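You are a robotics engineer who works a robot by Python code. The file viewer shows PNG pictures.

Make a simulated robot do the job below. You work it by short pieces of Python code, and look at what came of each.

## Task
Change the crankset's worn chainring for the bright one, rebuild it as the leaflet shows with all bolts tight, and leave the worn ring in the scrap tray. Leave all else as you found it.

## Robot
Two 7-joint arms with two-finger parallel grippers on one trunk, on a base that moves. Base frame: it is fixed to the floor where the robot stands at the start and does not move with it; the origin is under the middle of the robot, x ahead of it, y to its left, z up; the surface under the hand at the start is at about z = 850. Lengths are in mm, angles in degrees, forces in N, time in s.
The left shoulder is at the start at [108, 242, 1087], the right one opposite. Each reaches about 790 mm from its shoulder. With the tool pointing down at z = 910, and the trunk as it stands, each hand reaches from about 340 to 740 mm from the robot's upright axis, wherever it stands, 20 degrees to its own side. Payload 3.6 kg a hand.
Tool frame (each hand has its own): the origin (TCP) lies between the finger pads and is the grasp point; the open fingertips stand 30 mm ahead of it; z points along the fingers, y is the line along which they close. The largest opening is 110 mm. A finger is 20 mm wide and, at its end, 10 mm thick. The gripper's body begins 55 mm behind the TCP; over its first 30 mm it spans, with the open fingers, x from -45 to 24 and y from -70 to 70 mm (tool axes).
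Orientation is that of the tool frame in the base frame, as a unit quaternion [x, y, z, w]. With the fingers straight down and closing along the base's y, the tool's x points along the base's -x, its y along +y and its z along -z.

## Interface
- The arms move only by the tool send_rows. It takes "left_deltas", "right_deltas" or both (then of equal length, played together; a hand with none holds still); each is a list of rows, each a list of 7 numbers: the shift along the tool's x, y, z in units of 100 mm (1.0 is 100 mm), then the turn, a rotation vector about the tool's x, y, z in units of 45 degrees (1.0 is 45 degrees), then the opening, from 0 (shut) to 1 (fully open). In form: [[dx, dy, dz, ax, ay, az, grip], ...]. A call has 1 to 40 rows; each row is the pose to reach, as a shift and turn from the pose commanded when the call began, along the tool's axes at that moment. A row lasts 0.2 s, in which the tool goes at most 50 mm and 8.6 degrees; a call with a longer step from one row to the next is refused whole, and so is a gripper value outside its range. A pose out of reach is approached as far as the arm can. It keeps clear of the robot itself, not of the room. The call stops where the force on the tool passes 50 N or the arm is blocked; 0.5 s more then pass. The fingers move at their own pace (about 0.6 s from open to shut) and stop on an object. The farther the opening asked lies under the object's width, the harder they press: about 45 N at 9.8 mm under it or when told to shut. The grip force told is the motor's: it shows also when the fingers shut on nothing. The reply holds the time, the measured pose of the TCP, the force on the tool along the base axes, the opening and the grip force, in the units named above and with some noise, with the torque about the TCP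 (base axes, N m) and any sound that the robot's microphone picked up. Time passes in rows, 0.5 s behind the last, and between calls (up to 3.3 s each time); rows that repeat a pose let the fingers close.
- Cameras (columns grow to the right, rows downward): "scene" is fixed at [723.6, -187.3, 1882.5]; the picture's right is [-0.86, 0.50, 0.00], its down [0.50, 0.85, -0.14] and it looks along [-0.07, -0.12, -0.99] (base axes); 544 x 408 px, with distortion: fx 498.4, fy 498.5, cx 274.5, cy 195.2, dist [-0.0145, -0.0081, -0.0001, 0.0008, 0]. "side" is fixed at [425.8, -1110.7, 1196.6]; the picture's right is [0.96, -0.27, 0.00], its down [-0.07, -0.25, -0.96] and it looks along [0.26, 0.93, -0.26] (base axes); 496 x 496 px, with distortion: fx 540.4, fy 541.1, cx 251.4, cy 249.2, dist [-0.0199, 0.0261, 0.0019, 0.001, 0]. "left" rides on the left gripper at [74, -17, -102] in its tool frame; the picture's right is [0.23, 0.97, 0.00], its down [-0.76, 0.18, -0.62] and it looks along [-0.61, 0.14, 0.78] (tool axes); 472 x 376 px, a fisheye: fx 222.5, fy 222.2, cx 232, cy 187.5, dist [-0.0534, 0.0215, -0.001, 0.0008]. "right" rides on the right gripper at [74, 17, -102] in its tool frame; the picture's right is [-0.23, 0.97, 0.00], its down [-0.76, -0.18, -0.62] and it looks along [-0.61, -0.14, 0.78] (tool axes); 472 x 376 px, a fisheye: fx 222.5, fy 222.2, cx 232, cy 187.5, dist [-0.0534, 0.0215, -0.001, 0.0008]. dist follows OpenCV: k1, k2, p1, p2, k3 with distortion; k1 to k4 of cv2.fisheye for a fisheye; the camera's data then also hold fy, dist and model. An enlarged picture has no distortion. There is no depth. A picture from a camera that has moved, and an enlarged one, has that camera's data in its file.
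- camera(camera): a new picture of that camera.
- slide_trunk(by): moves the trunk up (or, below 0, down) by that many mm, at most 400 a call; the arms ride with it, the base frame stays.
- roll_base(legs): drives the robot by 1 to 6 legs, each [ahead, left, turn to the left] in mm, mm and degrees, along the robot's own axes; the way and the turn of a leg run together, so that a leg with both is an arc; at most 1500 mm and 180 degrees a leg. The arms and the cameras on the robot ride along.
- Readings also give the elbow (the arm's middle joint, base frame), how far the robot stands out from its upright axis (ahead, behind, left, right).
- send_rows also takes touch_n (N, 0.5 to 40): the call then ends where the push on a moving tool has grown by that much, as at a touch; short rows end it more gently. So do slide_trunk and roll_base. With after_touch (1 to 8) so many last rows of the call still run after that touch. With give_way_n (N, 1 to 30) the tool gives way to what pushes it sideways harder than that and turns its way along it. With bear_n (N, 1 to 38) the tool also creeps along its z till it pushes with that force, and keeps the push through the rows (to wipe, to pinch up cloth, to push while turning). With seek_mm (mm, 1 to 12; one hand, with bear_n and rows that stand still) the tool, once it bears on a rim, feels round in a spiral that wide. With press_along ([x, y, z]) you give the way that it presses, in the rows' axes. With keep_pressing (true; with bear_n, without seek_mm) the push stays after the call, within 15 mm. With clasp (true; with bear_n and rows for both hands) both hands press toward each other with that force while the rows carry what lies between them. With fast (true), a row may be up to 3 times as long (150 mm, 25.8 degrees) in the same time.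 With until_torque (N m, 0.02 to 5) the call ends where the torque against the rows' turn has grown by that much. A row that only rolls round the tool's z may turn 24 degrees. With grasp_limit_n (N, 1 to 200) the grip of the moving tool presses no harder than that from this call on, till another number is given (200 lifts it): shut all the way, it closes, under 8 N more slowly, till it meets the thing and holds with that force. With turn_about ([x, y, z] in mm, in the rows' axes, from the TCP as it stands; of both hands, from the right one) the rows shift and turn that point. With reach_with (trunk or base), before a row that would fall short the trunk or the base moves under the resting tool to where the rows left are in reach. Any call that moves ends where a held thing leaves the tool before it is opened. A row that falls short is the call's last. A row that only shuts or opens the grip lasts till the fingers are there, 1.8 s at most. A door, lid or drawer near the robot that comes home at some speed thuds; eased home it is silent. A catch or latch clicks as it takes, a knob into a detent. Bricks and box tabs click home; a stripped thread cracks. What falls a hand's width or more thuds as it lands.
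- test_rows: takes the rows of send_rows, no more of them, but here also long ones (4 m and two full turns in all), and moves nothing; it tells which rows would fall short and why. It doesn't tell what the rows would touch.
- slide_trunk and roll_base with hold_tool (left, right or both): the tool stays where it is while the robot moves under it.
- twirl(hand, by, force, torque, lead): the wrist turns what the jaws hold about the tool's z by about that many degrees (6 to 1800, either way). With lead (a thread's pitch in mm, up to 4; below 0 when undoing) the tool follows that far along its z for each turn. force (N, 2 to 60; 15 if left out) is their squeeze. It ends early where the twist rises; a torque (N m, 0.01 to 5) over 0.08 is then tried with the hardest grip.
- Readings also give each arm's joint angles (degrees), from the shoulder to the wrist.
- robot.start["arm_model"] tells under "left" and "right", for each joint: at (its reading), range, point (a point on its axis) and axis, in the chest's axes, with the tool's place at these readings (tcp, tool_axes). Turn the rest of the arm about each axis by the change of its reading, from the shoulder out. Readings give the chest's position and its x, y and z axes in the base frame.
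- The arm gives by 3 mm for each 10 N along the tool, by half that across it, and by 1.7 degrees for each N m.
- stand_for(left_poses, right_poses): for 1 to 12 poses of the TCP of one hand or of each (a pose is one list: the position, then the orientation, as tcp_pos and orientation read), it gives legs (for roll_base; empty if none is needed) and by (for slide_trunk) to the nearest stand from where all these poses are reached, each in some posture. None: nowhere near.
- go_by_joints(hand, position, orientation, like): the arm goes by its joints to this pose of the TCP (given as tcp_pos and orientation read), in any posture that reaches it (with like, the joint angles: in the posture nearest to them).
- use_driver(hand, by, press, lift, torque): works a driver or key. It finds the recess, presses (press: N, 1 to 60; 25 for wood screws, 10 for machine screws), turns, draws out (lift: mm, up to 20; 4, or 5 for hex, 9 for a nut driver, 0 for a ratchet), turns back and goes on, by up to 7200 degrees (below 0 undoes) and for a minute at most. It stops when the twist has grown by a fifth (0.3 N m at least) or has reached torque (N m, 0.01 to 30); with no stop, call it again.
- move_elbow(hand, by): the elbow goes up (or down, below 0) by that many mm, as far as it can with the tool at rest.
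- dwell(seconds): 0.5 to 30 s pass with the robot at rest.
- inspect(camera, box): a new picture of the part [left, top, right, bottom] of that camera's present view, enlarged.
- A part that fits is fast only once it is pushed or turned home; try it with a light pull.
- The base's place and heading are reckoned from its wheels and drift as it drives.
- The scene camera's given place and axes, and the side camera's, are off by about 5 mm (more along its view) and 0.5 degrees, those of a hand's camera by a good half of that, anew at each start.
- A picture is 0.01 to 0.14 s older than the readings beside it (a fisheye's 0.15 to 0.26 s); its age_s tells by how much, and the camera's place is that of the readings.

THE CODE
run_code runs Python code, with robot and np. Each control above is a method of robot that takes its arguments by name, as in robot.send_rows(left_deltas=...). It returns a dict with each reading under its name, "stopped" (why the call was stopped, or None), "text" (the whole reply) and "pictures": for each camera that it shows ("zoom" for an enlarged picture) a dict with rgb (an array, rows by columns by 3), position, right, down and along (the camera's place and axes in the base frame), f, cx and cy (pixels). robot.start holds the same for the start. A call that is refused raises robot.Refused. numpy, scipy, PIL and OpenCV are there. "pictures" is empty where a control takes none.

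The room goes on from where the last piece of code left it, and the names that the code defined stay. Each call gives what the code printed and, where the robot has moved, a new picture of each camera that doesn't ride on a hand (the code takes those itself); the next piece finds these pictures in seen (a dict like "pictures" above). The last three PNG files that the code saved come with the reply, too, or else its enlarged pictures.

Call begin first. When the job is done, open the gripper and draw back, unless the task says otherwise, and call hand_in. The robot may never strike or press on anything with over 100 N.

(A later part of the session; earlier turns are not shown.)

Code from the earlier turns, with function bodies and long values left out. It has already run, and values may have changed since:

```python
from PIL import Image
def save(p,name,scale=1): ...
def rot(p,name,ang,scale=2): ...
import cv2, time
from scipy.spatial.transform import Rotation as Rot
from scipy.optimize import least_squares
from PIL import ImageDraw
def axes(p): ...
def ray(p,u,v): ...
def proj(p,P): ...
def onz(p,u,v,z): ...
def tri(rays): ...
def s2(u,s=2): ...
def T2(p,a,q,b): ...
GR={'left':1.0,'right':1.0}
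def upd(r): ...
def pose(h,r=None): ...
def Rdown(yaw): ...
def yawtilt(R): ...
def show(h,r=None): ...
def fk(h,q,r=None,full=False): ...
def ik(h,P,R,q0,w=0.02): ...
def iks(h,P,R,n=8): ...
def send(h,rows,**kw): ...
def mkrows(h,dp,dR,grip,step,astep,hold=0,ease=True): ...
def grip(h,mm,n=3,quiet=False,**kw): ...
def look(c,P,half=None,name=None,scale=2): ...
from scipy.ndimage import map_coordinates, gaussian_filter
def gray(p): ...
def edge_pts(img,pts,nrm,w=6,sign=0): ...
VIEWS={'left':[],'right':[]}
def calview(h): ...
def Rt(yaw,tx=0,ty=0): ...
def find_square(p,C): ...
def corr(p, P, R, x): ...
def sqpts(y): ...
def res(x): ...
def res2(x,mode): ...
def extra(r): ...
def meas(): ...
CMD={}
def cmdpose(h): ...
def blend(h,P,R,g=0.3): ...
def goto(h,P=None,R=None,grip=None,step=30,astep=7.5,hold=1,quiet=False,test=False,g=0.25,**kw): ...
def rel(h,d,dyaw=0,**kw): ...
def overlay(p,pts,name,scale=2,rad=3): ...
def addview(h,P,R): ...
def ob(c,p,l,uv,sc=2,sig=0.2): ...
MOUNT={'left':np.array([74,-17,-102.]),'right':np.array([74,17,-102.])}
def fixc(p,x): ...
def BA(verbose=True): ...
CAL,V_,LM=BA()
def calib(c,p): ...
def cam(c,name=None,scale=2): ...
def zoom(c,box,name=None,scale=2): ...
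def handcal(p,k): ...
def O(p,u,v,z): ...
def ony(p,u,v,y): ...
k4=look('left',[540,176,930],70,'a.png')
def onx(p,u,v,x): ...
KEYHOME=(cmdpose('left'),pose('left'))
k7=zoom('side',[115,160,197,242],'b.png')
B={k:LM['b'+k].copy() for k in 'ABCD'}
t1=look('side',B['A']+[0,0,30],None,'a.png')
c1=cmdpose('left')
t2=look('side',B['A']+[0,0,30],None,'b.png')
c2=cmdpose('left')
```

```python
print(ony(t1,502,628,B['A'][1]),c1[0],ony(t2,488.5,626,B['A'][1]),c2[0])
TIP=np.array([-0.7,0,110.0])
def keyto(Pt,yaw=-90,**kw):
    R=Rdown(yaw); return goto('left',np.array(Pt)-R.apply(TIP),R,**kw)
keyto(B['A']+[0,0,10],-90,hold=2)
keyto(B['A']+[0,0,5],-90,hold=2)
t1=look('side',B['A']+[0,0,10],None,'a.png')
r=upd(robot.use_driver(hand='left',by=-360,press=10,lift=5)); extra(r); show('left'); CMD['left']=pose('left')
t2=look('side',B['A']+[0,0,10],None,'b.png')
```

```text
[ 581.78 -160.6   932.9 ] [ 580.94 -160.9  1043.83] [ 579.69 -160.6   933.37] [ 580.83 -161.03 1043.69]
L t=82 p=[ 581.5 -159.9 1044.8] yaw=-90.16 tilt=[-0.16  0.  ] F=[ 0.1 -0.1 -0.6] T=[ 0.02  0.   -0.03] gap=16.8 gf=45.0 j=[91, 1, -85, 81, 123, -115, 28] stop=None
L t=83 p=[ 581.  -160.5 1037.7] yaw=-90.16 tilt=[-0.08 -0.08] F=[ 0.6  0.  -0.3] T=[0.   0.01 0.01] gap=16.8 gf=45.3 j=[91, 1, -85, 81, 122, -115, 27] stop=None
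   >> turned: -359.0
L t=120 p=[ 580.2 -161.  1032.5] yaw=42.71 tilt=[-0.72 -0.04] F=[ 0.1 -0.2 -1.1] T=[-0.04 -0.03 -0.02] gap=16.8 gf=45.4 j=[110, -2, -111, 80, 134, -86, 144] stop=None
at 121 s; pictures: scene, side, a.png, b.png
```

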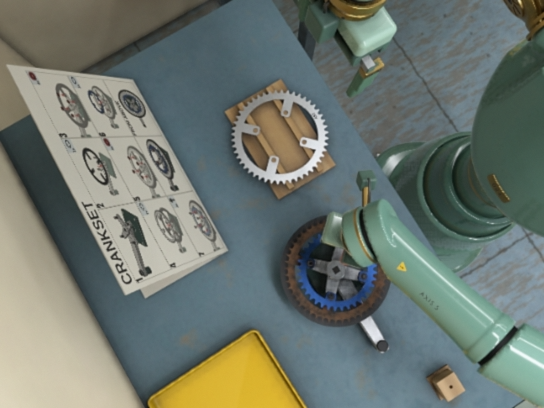

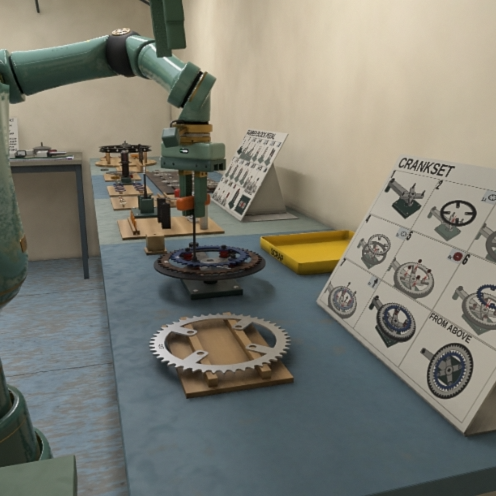

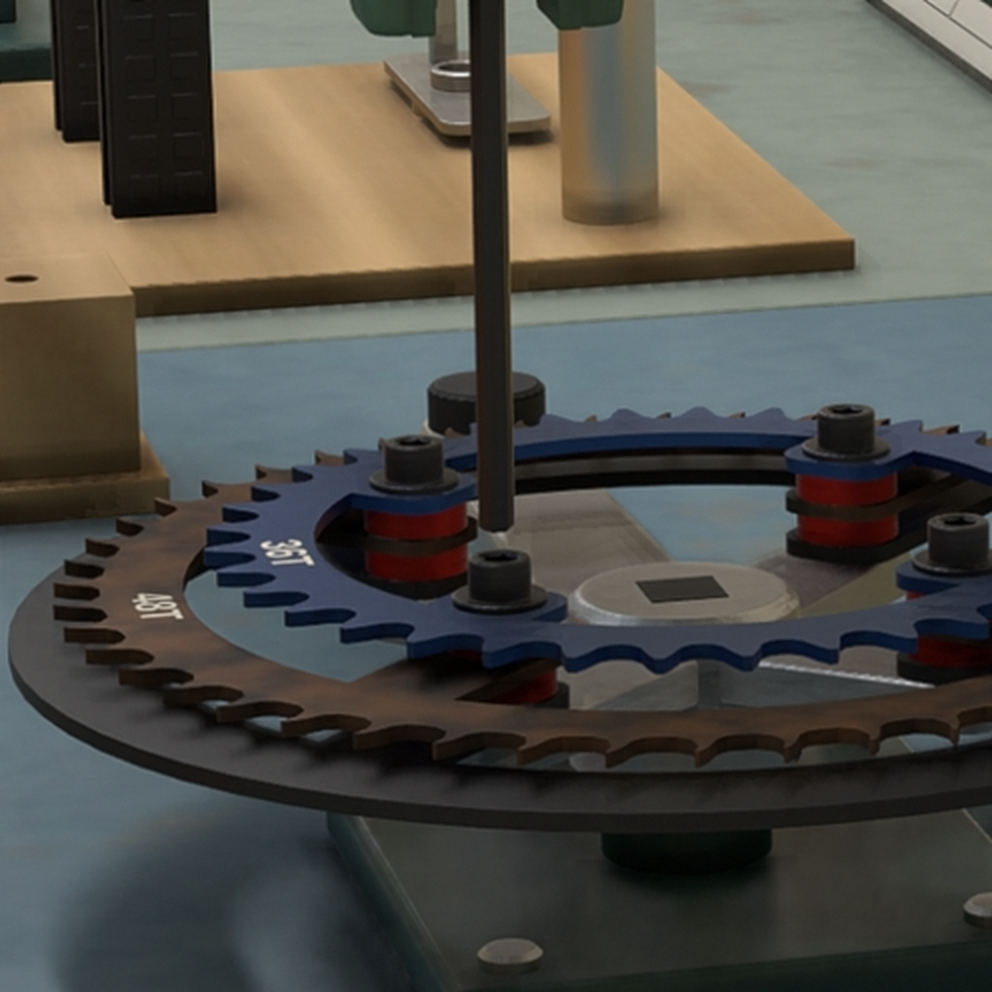

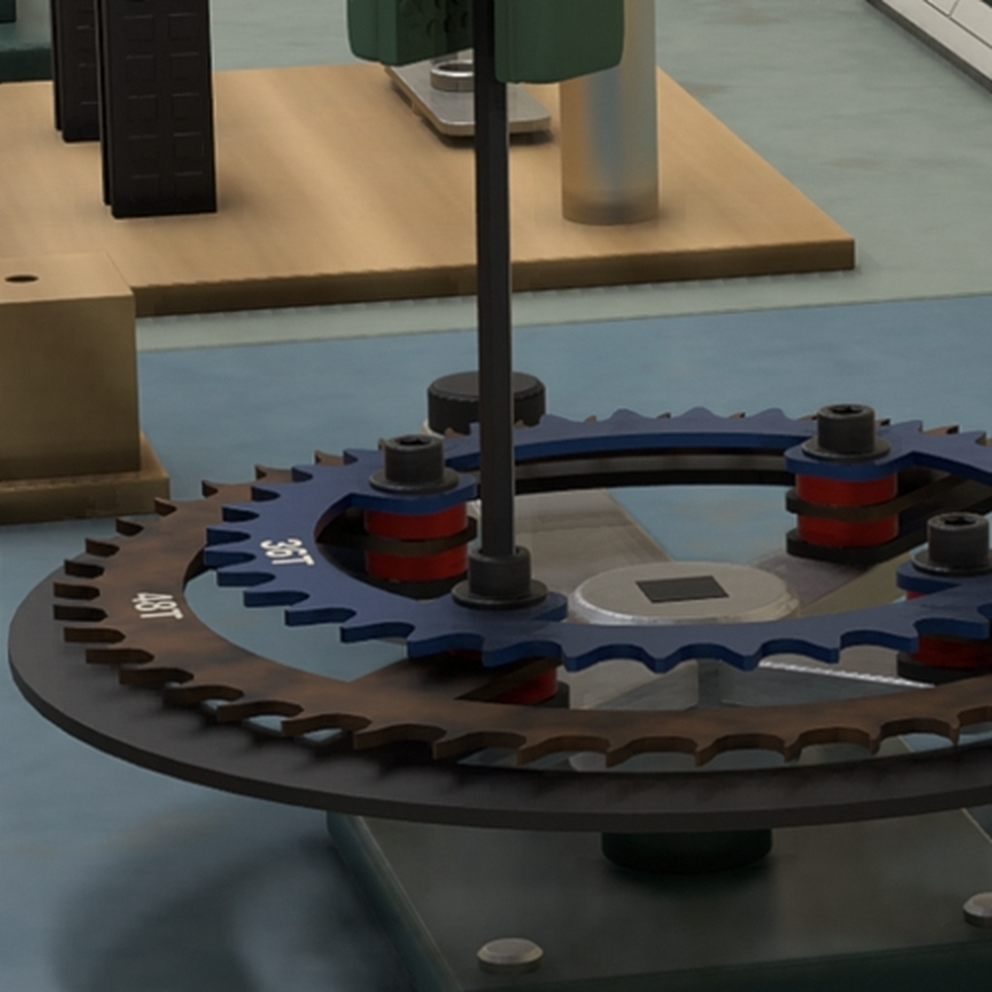

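```python
def keyout(h=18):
    rel('left',[0,0,h],step=5,quiet=True); p=cmdpose('left')[0]
    y=yawtilt(cmdpose('left')[1])[0]
    if y>90: y-=360
    if abs(y+90)>120: goto('left',p,(y-90)/2,quiet=True,hold=0)
    goto('left',p,-90)
def drive(k,by,ztop=None,name=None,**kw):
    P=B[k].copy()
    if ztop is not None: P[2]=ztop
    keyto(P+[0,0,18],-90,hold=2,quiet=True,step=20); keyto(P+[0,0,10],-90,hold=2,quiet=True); keyto(P+[0,0,5],-90,hold=2)
    a=look('side',P+[0,0,10])
    t0=time.time(); r=upd(robot.use_driver(hand='left',by=by,press=10,lift=5,**kw)); extra(r); show('left'); CMD['left']=pose('left'); print('wall',time.time()-t0)
    b=look('side',P+[0,0,10])
    if name: Image.fromarray(np.hstack([a['rgb'][150:350,150:350],b['rgb'][150:350,150:350]])).resize((1200,600),Image.LANCZOS).save(name)
    return r
keyout()
drive('C',-360,name='a.png')
```

```text
L t=128 p=[ 581.2 -160.9 1050.6] yaw=-90.16 tilt=[ 0.08 -0.08] F=[-0.1 -0.8  1. ] T=[0. 0. 0.] gap=16.8 gf=44.6 j=[96, 1, -90, 81, 125, -109, 25] stop=None
L t=131 p=[ 653.4  -85.1 1038.2] yaw=-90.00 tilt=[ 0.08 -0.08] F=[ 0.2 -0.3 -0.4] T=[-0.03 -0.01  0.01] gap=16.8 gf=45.0 j=[93, 9, -88, 73, 122, -111, 10] stop=None
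   >> turned: -358.0
L t=169 p=[ 652.4  -85.6 1032.4] yaw=49.44 tilt=[-0.58 -0.39] F=[ 0.3 -0.8 -0.3] T=[-0.09 -0.09  0.  ] gap=16.8 gf=45.2 j=[106, 7, -110, 73, 133, -90, 138] stop=None
wall 46.14232802391052
at 169 s; pictures: scene, side, a.png
```

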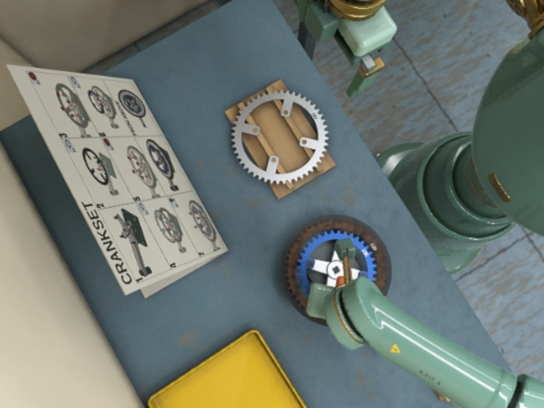

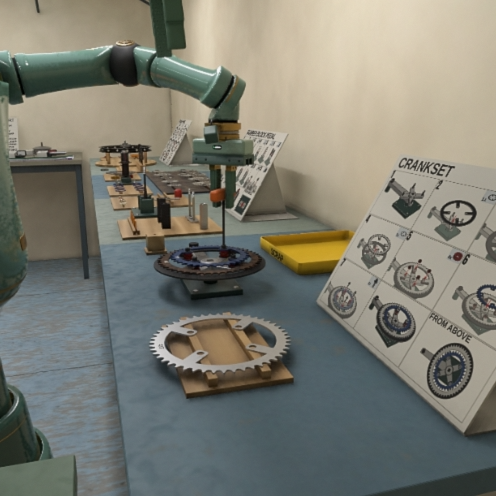

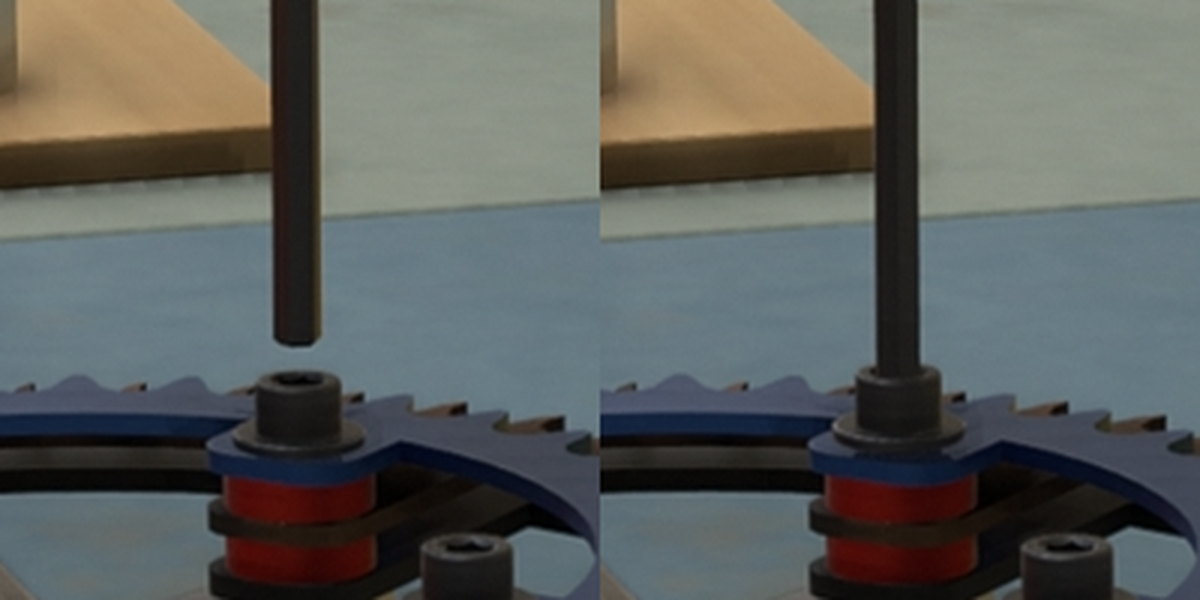

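```python
keyout()
drive('B',-360,name='a.png')
keyout()
drive('D',-360,name='b.png')
keyout(30)
```

```text
L t=176 p=[ 653.5  -85.3 1048.7] yaw=-90.00 tilt=[0.   0.16] F=[-0.5  0.9 -0.9] T=[-0.02 -0.02  0.01] gap=16.8 gf=45.1 j=[91, 9, -82, 73, 122, -117, 13] stop=None
L t=179 p=[ 579.3  -87.  1038.2] yaw=-89.68 tilt=[-0.    0.16] F=[ 0.4  0.3 -0.3] T=[-0.03 -0.03 -0.02] gap=16.8 gf=45.2 j=[91, 14, -86, 94, 123, -113, 26] stop=None
   >> turned: -359.0
L t=216 p=[ 579.2  -86.3 1030.3] yaw=36.11 tilt=[-0.73 -0.72] F=[-0.5  0.2  1.1] T=[-0.06  0.02  0.02] gap=16.8 gf=45.1 j=[110, 12, -112, 94, 128, -83, 137] stop=None
wall 52.2301185131073
L t=222 p=[ 579.4  -87.  1047.9] yaw=-90.00 tilt=[-0.16  0.16] F=[ 0.6  0.1 -0.1] T=[-0.03  0.    0.  ] gap=16.8 gf=45.3 j=[94, 14, -89, 94, 125, -111, 25] stop=None
L t=226 p=[ 653.  -158.2 1038.1] yaw=-89.76 tilt=[-0.    0.16] F=[-1.4  0.2 -0.9] T=[0.02 0.   0.02] gap=16.8 gf=45.0 j=[92, -5, -86, 58, 121, -112, 9] stop=None
   >> turned: -359.0
L t=263 p=[ 654.  -158.2 1030.7] yaw=43.43 tilt=[-0.43 -0.79] F=[-0.3 -0.3 -0.6] T=[0.   0.06 0.  ] gap=16.8 gf=45.6 j=[98, -5, -98, 58, 128, -101, 136] stop=None
wall 58.13131594657898
L t=270 p=[ 653.8 -158.6 1060.9] yaw=-89.84 tilt=[-0.08  0.24] F=[0.5 0.2 0. ] T=[ 0.02  0.01 -0.01] gap=16.8 gf=45.1 j=[87, -7, -72, 58, 117, -127, 16] stop=None
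at 270 s; pictures: scene, side, a.png, b.png
```

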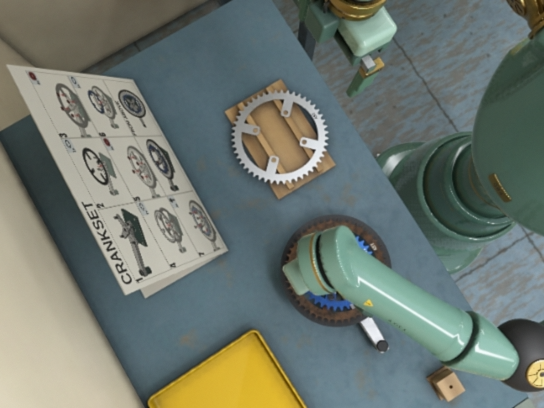

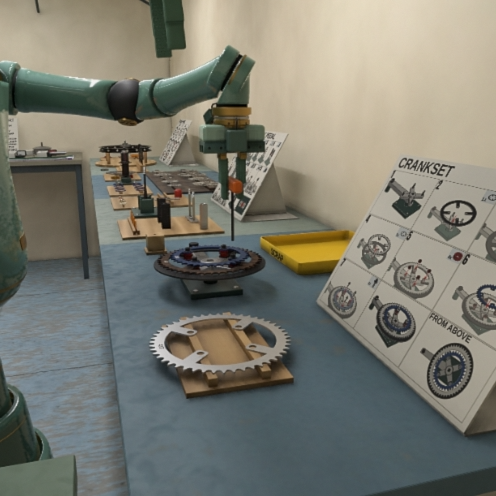

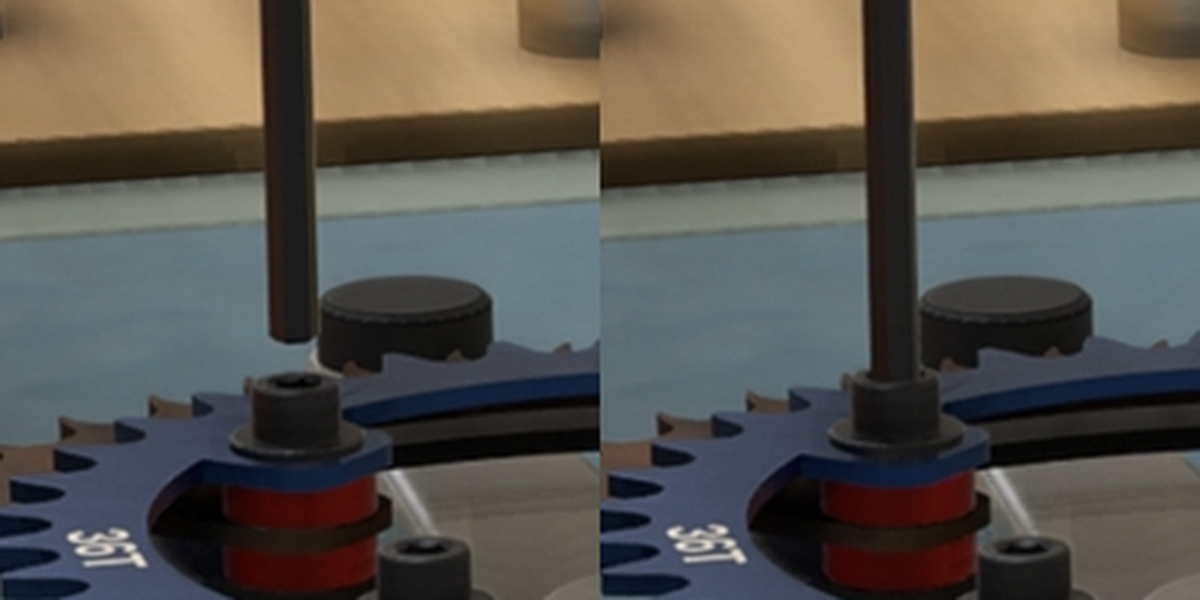

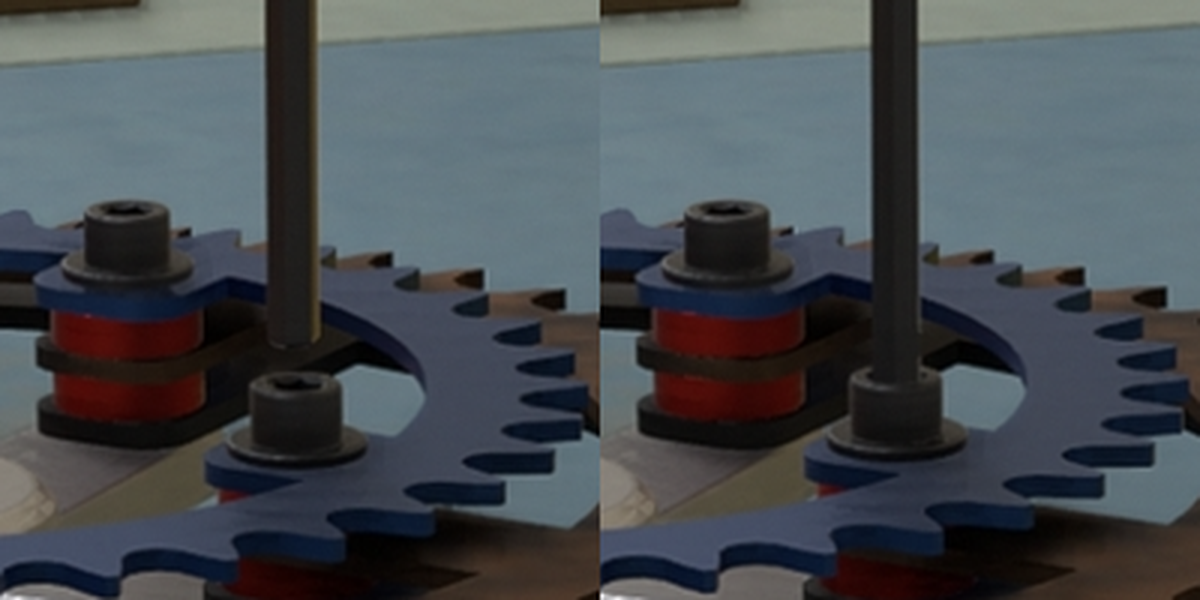

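```python
goto('left',[620,-60,1100],-90,quiet=True)
goto('left',[560,150,1100],-90)
q,e,m=ik('right',np.array([560,-330,1150.]),Rdown(90),np.array([100,40,-88,100,130,-115,20.]),w=0.02); print(q,e,m)
try:
    r=upd(robot.go_by_joints(hand='right',position=[560,-330,1150],orientation=[float(x) for x in Rdown(90).as_quat()],like=[float(x) for x in q])); extra(r); show('right'); CMD['right']=pose('right')
except robot.Refused as ex: print('refused',ex)
```

```text
L t=274 p=[ 557.4  150.2 1098.9] yaw=-90.16 tilt=[0.24 0.08] F=[ 0.3 -0.3 -0.6] T=[ 0.   -0.01 -0.03] gap=16.8 gf=45.4 j=[84, 54, -67, 115, 139, -134, 19] stop=None
[ 115.21   50.63  -95.93  111.48  143.06 -115.27    9.07] 0.00018826235708564986 20.94181752390128
R t=279 p=[ 561.  -330.3 1150.3] yaw=89.84 tilt=[ 0.16 -0.  ] F=[0.3 0.  0.2] T=[ 0.01  0.01 -0.01] gap=109.9 gf=0.1 j=[115, 51, -96, 112, 143, -115, 9] stop=None
at 279 s; pictures: scene, side
```

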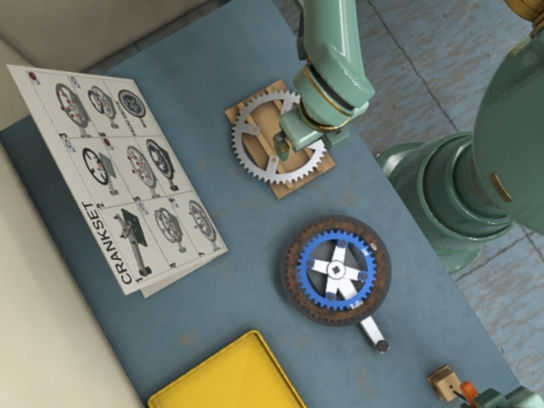

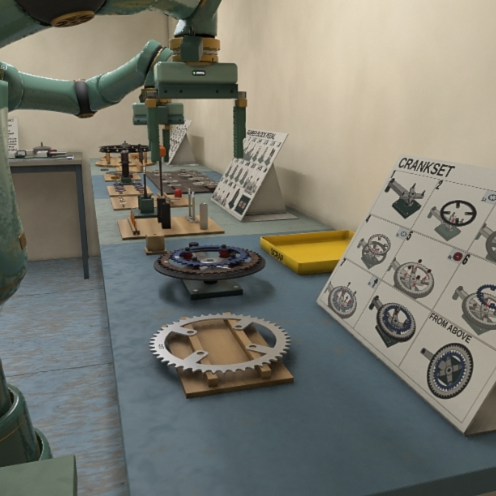

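```python
SQ=np.mean([LM['sq%d'%j] for j in range(4)],0)
def rawlook(c,P,half=None):
    return look(c,P,half)['raw']
VIEWS['right']=[]
for P,R in [([617,-140,1040],Rt(90)),([617,-123,970],Rt(90)),([590,-150,985],Rt(90)),([645,-100,980],Rt(130)),([617,-123,980],Rt(175)),([600,-110,985],Rt(140,12,-10)),([617,-110,980],Rt(45)),([630,-123,980],Rt(0)),([617,-140,995],Rt(45,-12,-10)),([617,-123,1000],Rt(90))]:
    r=goto('right',P,R,hold=3,quiet=True)
    if r['stopped']: break
    z=rawlook('right',SQ); q=find_square(z,SQ); Pm,Rm=pose('right'); Pm=(Pm+CMD['right'][0])/2
    VIEWS['right'].append(dict(z=z,q=q,P=Pm,R=Rm)); print(Pm,None if q is None else np.mean([onz(z,*u,SQ[2]) for u in q],0)-SQ)
```

```text
[ 614.88 -139.69 1039.38] [ 0.04 -0.7   0.  ]
[ 615.19 -123.5   970.06] [ 0.97 -0.4   0.  ]
[ 590.25 -150.31  985.56] [ 0.41 -0.79  0.  ]
[644.81 -99.5  979.62] [-0.6  -1.02  0.  ]
[ 615.94 -122.81  980.62] [1.35 0.39 0.  ]
[ 600.5  -108.69  984.75] [ 2.59 -0.78  0.  ]
[ 616.38 -110.12  980.  ] [-0.19 -0.13  0.  ]
[ 630.5  -122.12  979.38] [-0.31  1.36  0.  ]
[ 617.19 -139.88  994.69] [-0.7   0.91  0.  ]
[ 617.   -123.06 1000.25] [1.16 0.19 0.  ]
at 303 s; pictures: scene, side, 276_zoom.png, 279_zoom.png, 282_zoom.png
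```

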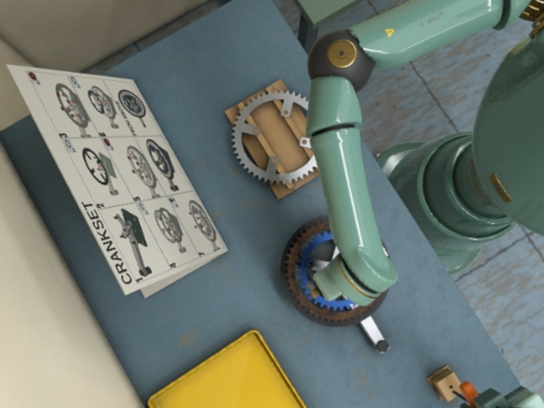

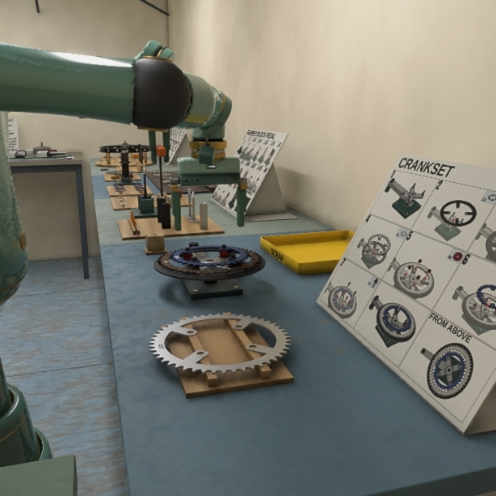

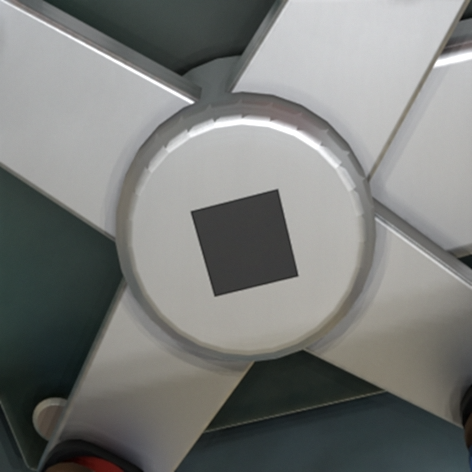

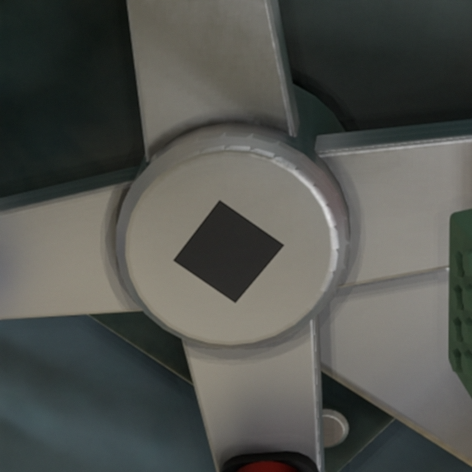

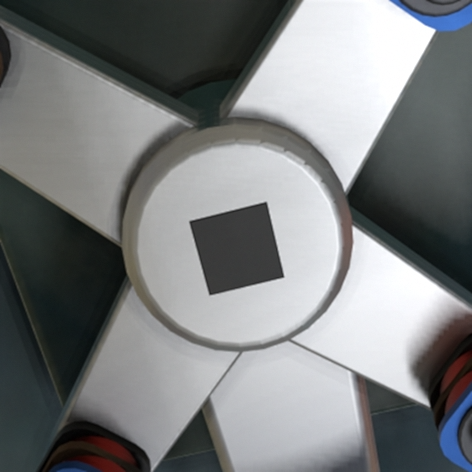

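```python
for v in VIEWS['right']:
    k=addview('right',v['P'],v['R']); v['k']=k
    for j in range(4): ob(k,v['z'],f'sq{j}',v['q'][j],1,0.08)
CAL,V_,LM=BA()
B={k:LM['b'+k].copy() for k in 'ABCD'}; SQ=np.mean([LM['sq%d'%j] for j in range(4)],0)
goto('right',[B['A'][0],B['A'][1],975],90,grip=20/110,hold=2)
goto('right',[B['A'][0],B['A'][1],958],90,hold=2,step=8)
a=look('side',B['A']+[0,0,10],None,'a.png'); b=look('right',B['A'],None,'b.png')
```

```text
cost 44.138236073348345 n 404
scene [-6.7  -0.43 -3.78 -0.02  0.01  0.27]
side [ 0.44 -4.   -3.8   0.51 -0.08  0.32]
left [-1.5   1.83  2.21 -0.03  0.13 -0.11]
right [-1.95 -0.28  1.65  0.13  0.05 -0.07]
bA [ 581.23 -160.39  923.69]
bB [579.43 -86.73 923.66]
bC [652.97 -85.27 923.66]
bD [ 654.57 -158.69  923.68]
k0 [520.77 155.96 893.98]
k1 [560.3  156.66 893.99]
k2 [559.8  196.21 893.96]
k3 [519.92 195.96 893.92]
nA [ 537.51 -452.32  872.  ]
nB [ 535.92 -378.45  871.99]
nC [ 609.19 -376.85  871.99]
nD [ 611.14 -450.47  872.02]
sq0 [ 610.76 -129.35  905.54]
sq1 [ 623.57 -129.07  905.52]
sq2 [ 623.29 -116.25  905.51]
sq3 [ 610.49 -116.54  905.51]
[0.64 1.52 0.58 0.15 0.07 0.03]
R t=304 p=[ 581.  -161.4  974. ] yaw=90.00 tilt=[ 0.32 -0.16] F=[-0.4  0.2 -0.5] T=[-0.02  0.03  0.  ] gap=20.1 gf=0.1 j=[87, 22, -93, 97, 112, -102, 18] stop=None
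R t=305 p=[ 580.2 -160.1  958.7] yaw=90.08 tilt=[ 0.24 -0.24] F=[-1.  -0.1  0.4] T=[ 0.01 -0.02 -0.02] gap=20.1 gf=0.0 j=[85, 21, -94, 96, 110, -101, 17] stop=None
at 305 s; pictures: scene, side, a.png, b.png
```

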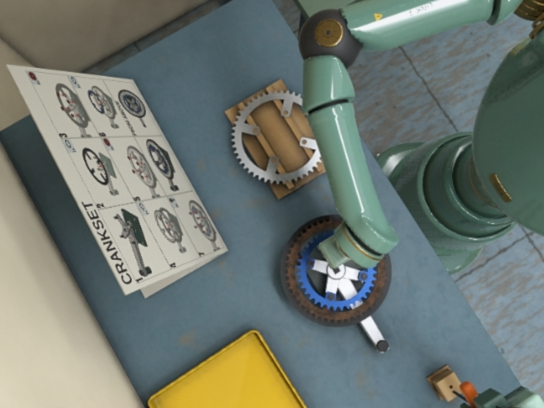

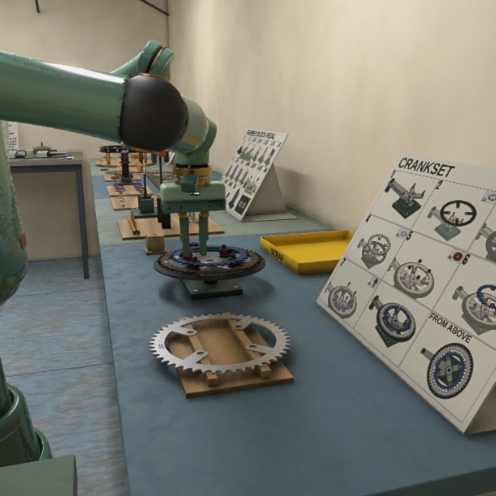

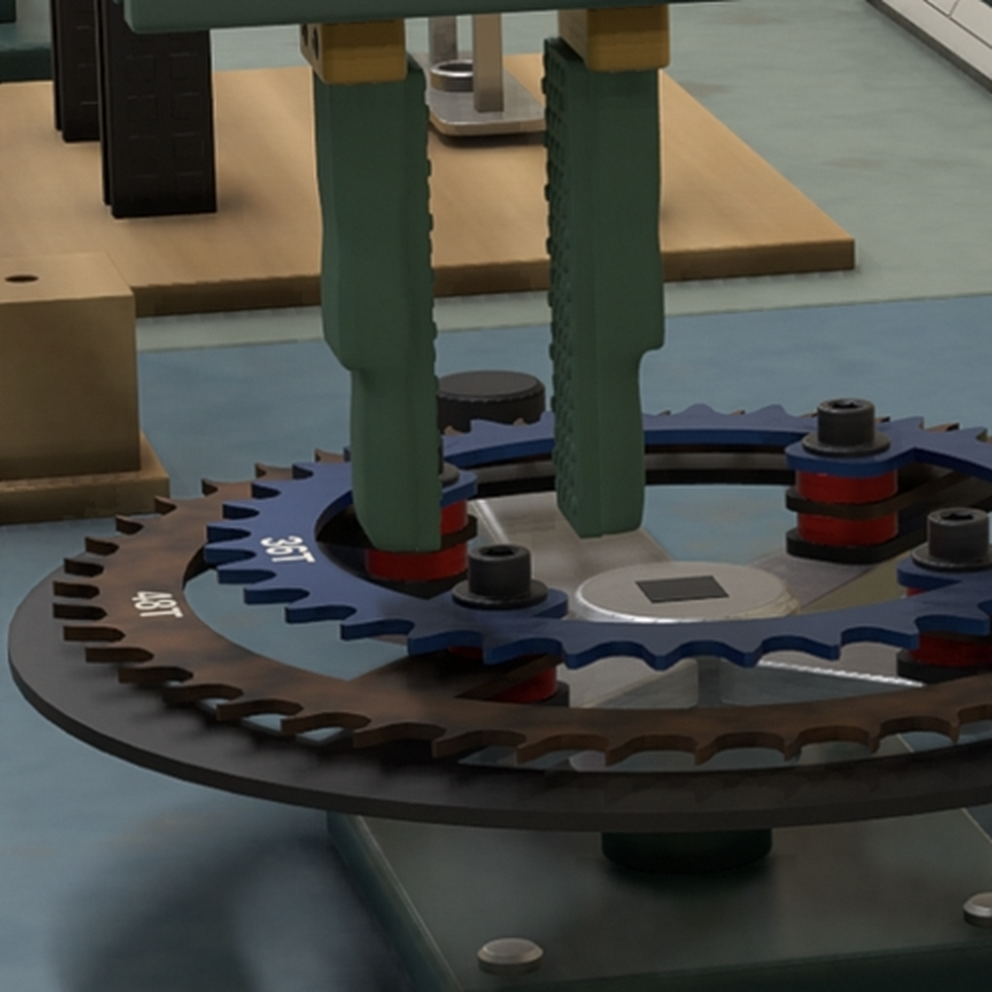

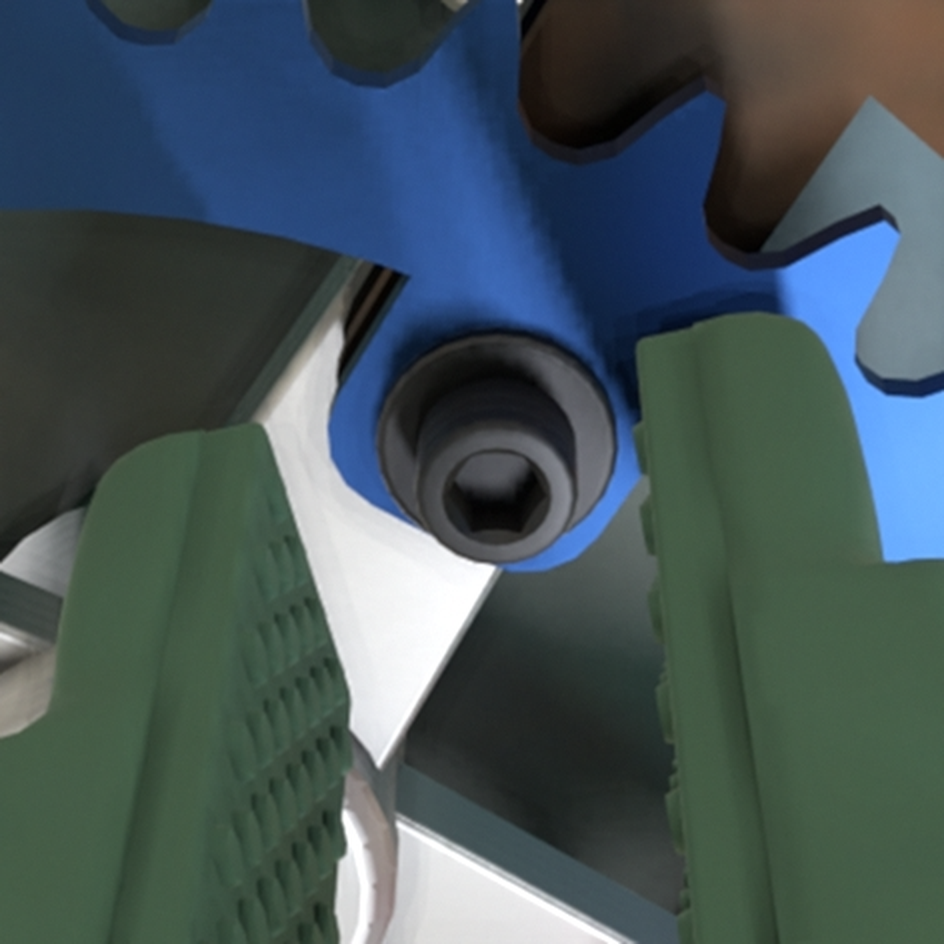

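```python
def toolcam(h,p):
    # camera in tool frame (exact, independent of arm pose noise)
    q=dict(p['raw']); A0=np.array(A0T[h]); q['position']=MOUNT[h]; q['right'],q['down'],q['along']=A0
    return corr(q,np.zeros(3),Rot.identity(),CAL[h])
A0T={}
for h in ('left','right'):
    A0T[h]=np.mean([v['R'].inv().apply(axes(v['z']).T) for v in VIEWS[h]],0)
bt=toolcam('right',b)
for uv in [(262,424),(349,700),(638,342)]: print(uv,onz(bt,s2(uv[0]),s2(uv[1]),30))
P,R=cmdpose('right'); print('cmd',P)
print('bolt in world',O(b,496,491,924.5),'in tool',O(bt,496,491,P[2]-924.5), 'dia',np.linalg.norm(O(b,417,493,924.5)-O(b,576,489,924.5)),'flange',np.linalg.norm(O(b,377,440,918)-O(b,617,436,918)))
print('side fingertips',ony(a,439,548,P[1]-10),ony(a,585,536,P[1]-10),ony(a,556,500,P[1]+10))
print('bolt top side',ony(a,499,552,B['A'][1]),'flange top',ony(a,455,592,B['A'][1]))
```

```text
(262, 424) [  9.7  -10.72  30.  ]
(349, 700) [ -9.49 -10.69  30.  ]
(638, 342) [ 9.85 11.05 30.  ]
cmd [ 580.98 -160.32  958.17]
bolt in world [ 580.01 -160.37  924.5 ] in tool [ 0.59  0.87 33.67] dia 9.49962125962587 flange 14.811576360526589
side fingertips [ 570.46 -170.32  928.43] [ 593.04 -170.32  928.64] [ 592.13 -150.32  929.23]
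bolt top side [ 581.28 -160.39  924.31] flange top [ 574.24 -160.39  918.42]
at 305 s; pictures: none, as the robot has not moved
```

```python
def trel(h,d,**kw):
    return rel(h,cmdpose(h)[1].apply(d),**kw)
def fit_circle(p,C0,r,w_mm=1.5,arc=None,n=48,iters=3,free_r=False,draw=None):
    img=gaussian_filter(p['rgb'].astype(float),(0.8,0.8,0)); C=np.array(C0,float); A=axes(p)
    d=np.array(p['position'])-C; a0=np.arctan2(d[1],d[0])
    th=a0+(np.linspace(0,2*np.pi,n,endpoint=False) if arc is None else np.radians(np.concatenate([np.linspace(a,b,max(3,int(n*(b-a)/360*1.5))) for a,b in arc])))
    U=np.c_[np.cos(th),np.sin(th),0*th]; rr=r
    for it in range(iters):
        q=proj(p,C+rr*U); T=proj(p,C+rr*np.c_[np.cos(th+.01),np.sin(th+.01),0*th])-q; N=np.c_[T[:,1],-T[:,0]]; N/=np.linalg.norm(N,axis=1)[:,None]
        pxmm=p['f']/np.linalg.norm(d); w=max(2.5,w_mm*pxmm/(1.8**it)); e,st=edge_pts(img,q,N,w)
        W=np.array([onz(p,*u,C[2]) for u in e]); wt=np.clip(st/np.median(st),0,1.2)
        s=least_squares(lambda x:wt*(np.linalg.norm(W[:,:2]-x[:2],axis=1)-(x[2] if free_r else r))+0*x[2],[C[0],C[1],rr],loss='cauchy',f_scale=0.15)
        C[:2]=s.x[:2]; rr=s.x[2] if free_r else r
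    if draw is not None: draw.append(proj(p,C+rr*U))
    return C,rr,np.median(np.abs(s.fun))
def crop(p,uv=None,half=120,size=480,draw=None):
    H,W=p['rgb'].shape[:2]; uv=np.array([W/2,H/2]) if uv is None else np.array(uv); x0,y0=int(uv[0]-half),int(uv[1]-half); k=size/(2*half)
    im=Image.fromarray(p['rgb']).crop((x0,y0,x0+2*half,y0+2*half)).resize((size,size),Image.LANCZOS); d=ImageDraw.Draw(im)
    for pts in (draw or []):
        for u,v in np.atleast_2d(pts): u=(u-x0+.5)*k-.5; v=(v-y0+.5)*k-.5; d.rectangle([u-.6,v-.6,u+.6,v+.6],fill=(0,255,0))
    return np.array(im)
def sheet(name,*ims): Image.fromarray(np.hstack(ims)).save(name)
dr=[]; print(fit_circle(bt,[0,0,33.67],4.85,draw=dr,free_r=True)); print(fit_circle(bt,[0,0,39.7],7.4,arc=[(-110,110)],draw=dr,free_r=True))
trel('right',[0.5,0.7,0],quiet=True)
rel('right',[0,0,949.3-cmdpose('right')[0][2]],step=3,touch_n=4)
a=look('side',B['A']); b2=look('right',B['A'])
sheet('a.png',crop(bt,draw=dr),crop(b2),crop(a,half=80))
```

```text
(array([ 0.12, -0.05, 33.67]), np.float64(3.999964540922772), np.float64(0.10325675582232252))
(array([ 0.45,  0.93, 39.7 ]), np.float64(7.407541097663537), np.float64(0.07863730051754175))
R t=307 p=[ 580.4 -160.1  948.7] yaw=90.00 tilt=[ 0.24 -0.24] F=[-0.5 -0.4 -0.7] T=[ 0.01 -0.01 -0.03] gap=20.1 gf=0.1 j=[84, 21, -94, 96, 109, -100, 17] stop=None
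at 307 s; pictures: scene, side, a.png
```

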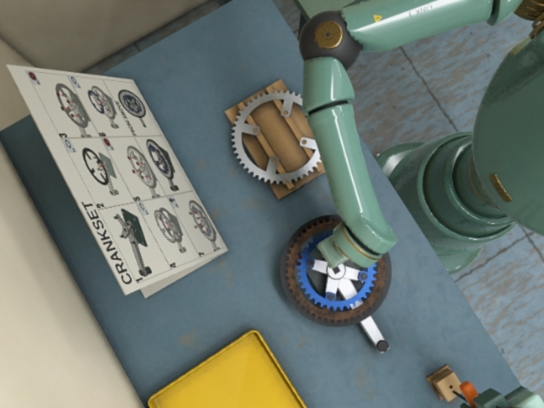

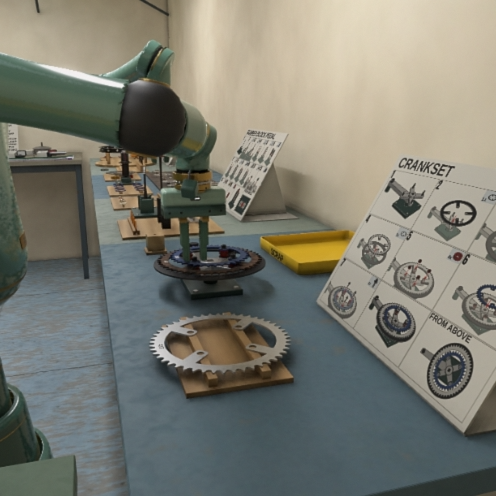

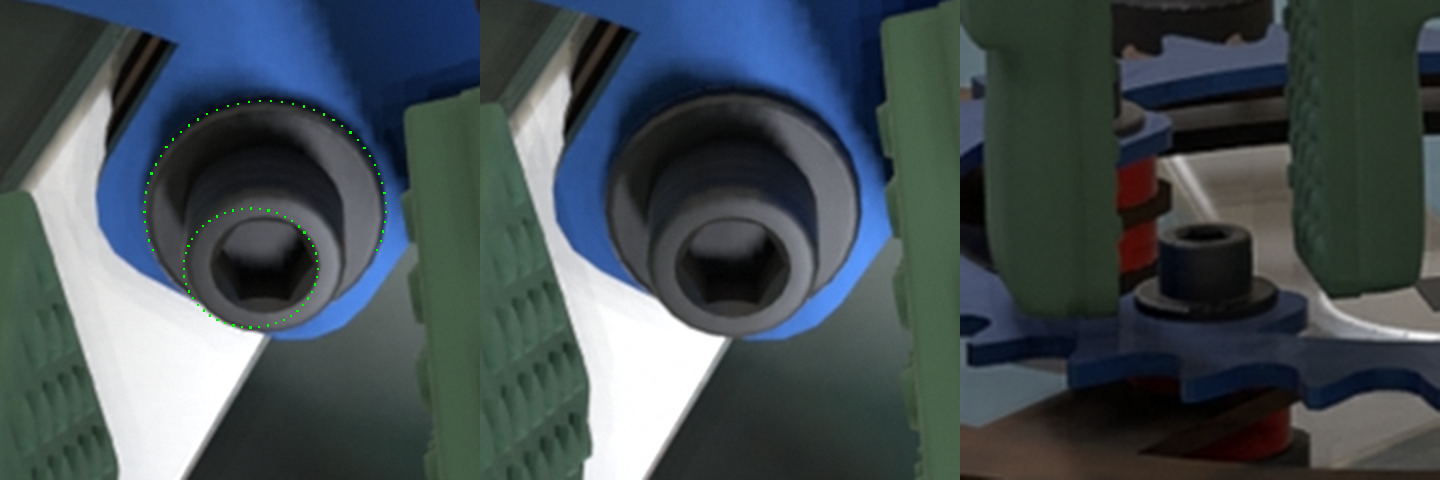

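```python
t0=time.time()
r=upd(robot.twirl(hand='right',by=-1080,force=15,lead=-1)); extra(r); show('right'); CMD['right']=pose('right'); GR['right']=r['right_finger_gap']/110; print(time.time()-t0)
a=look('side',B['A']); b2=look('right',B['A'])
sheet('a.png',crop(b2),crop(a,half=80))
```

```text
>> fingers rolled: -1080.0 | strokes: 7
R t=374 p=[ 580.6 -160.1  953.3] yaw=-89.11 tilt=[ 0.33 -0.65] F=[-0.3 -0.1 -0.2] T=[-0.01  0.02  0.  ] gap=16.4 gf=0.0 j=[75, 21, -82, 96, 108, -114, -160] stop=None
58.597636699676514
at 374 s; pictures: scene, side, a.png
```

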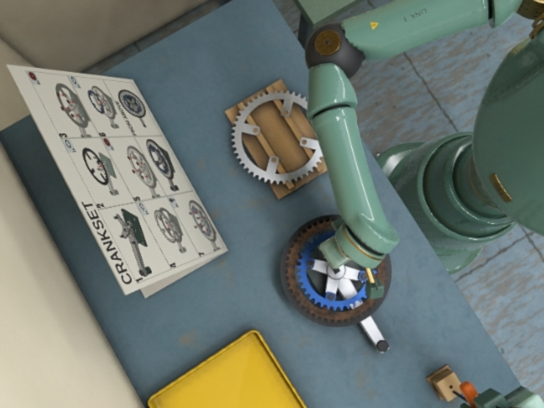

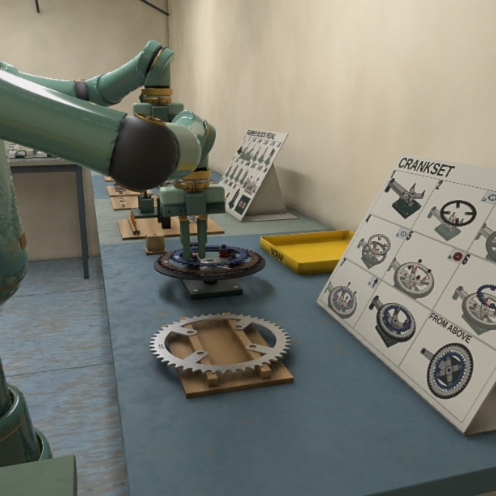

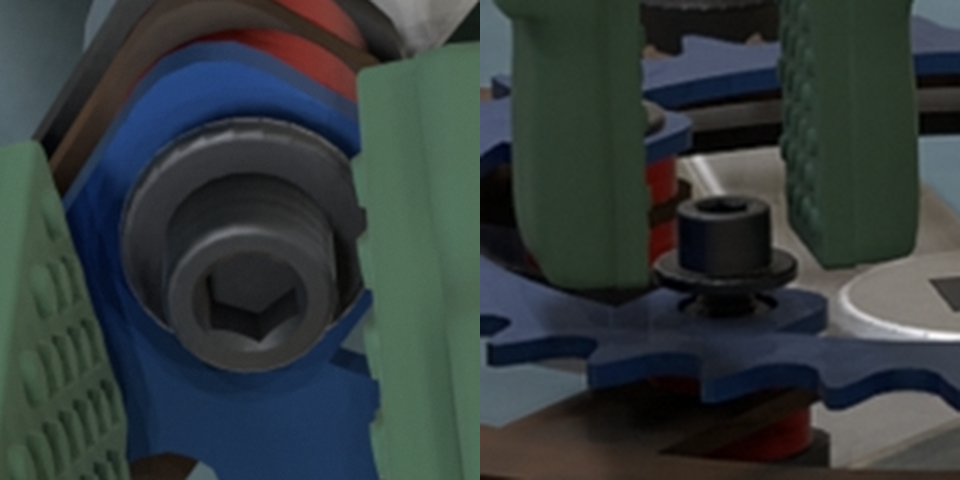

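```python
def twirl(h,by,**kw):
    t0=time.time(); r=upd(robot.twirl(hand=h,by=by,**kw)); extra(r); show(h); CMD[h]=pose(h)
    GR[h]=0 if r[h+'_grasp_force']>3 else r[h+'_finger_gap']/110; print('wall',round(time.time()-t0)); return r
twirl('right',-1800,force=15,lead=-1)
a=look('side',B['A']+[0,0,5]); b2=look('right',B['A']+[0,0,8])
sheet('a.png',crop(b2),crop(a,half=80))
```

```text
>> fingers rolled: -170.0 | strokes: 2 | stopped: it has come off its thread and is still held
R t=390 p=[ 579.3 -160.6  958.3] yaw=-98.92 tilt=[ 0.35 -0.76] F=[-1.1  0.4 -0.6] T=[-0.02 -0.01  0.01] gap=8.3 gf=23.1 j=[77, 21, -83, 96, 109, -113, -150] stop=it has come off its thread and is still held
wall 11
at 390 s; pictures: scene, side, a.png
```

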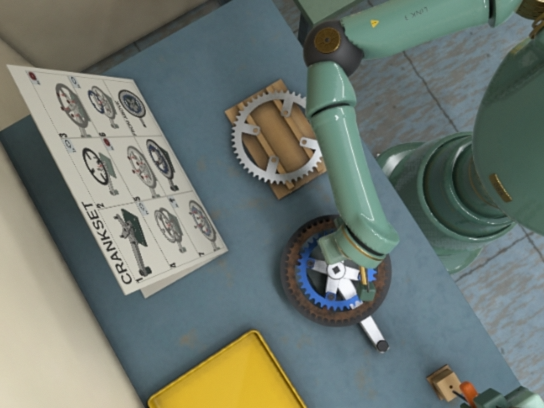

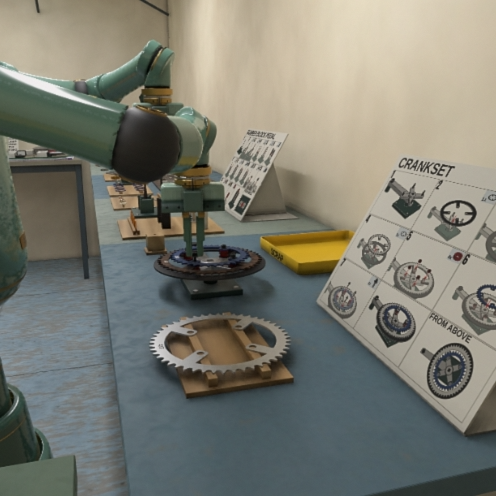

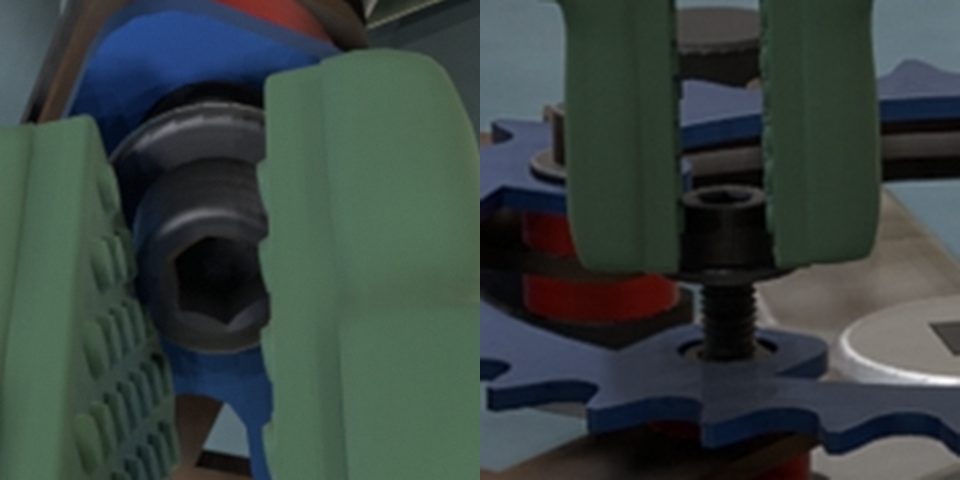

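```python
rel('right',[0,0,22],step=4)
P=cmdpose('right')[0]
a=look('side',B['A']+[0,0,10]); b2=look('right',B['A']+[0,0,8])
sheet('a.png',crop(b2,half=160,size=800),crop(a,half=100,size=800))
```

```text
R t=392 p=[ 579.3 -160.3  980. ] yaw=-98.92 tilt=[ 0.35 -0.76] F=[ 0.3 -0.1 -0.2] T=[ 0.03 -0.03  0.02] gap=8.3 gf=23.0 j=[80, 21, -83, 98, 113, -114, -148] stop=None
at 392 s; pictures: scene, side, a.png
```

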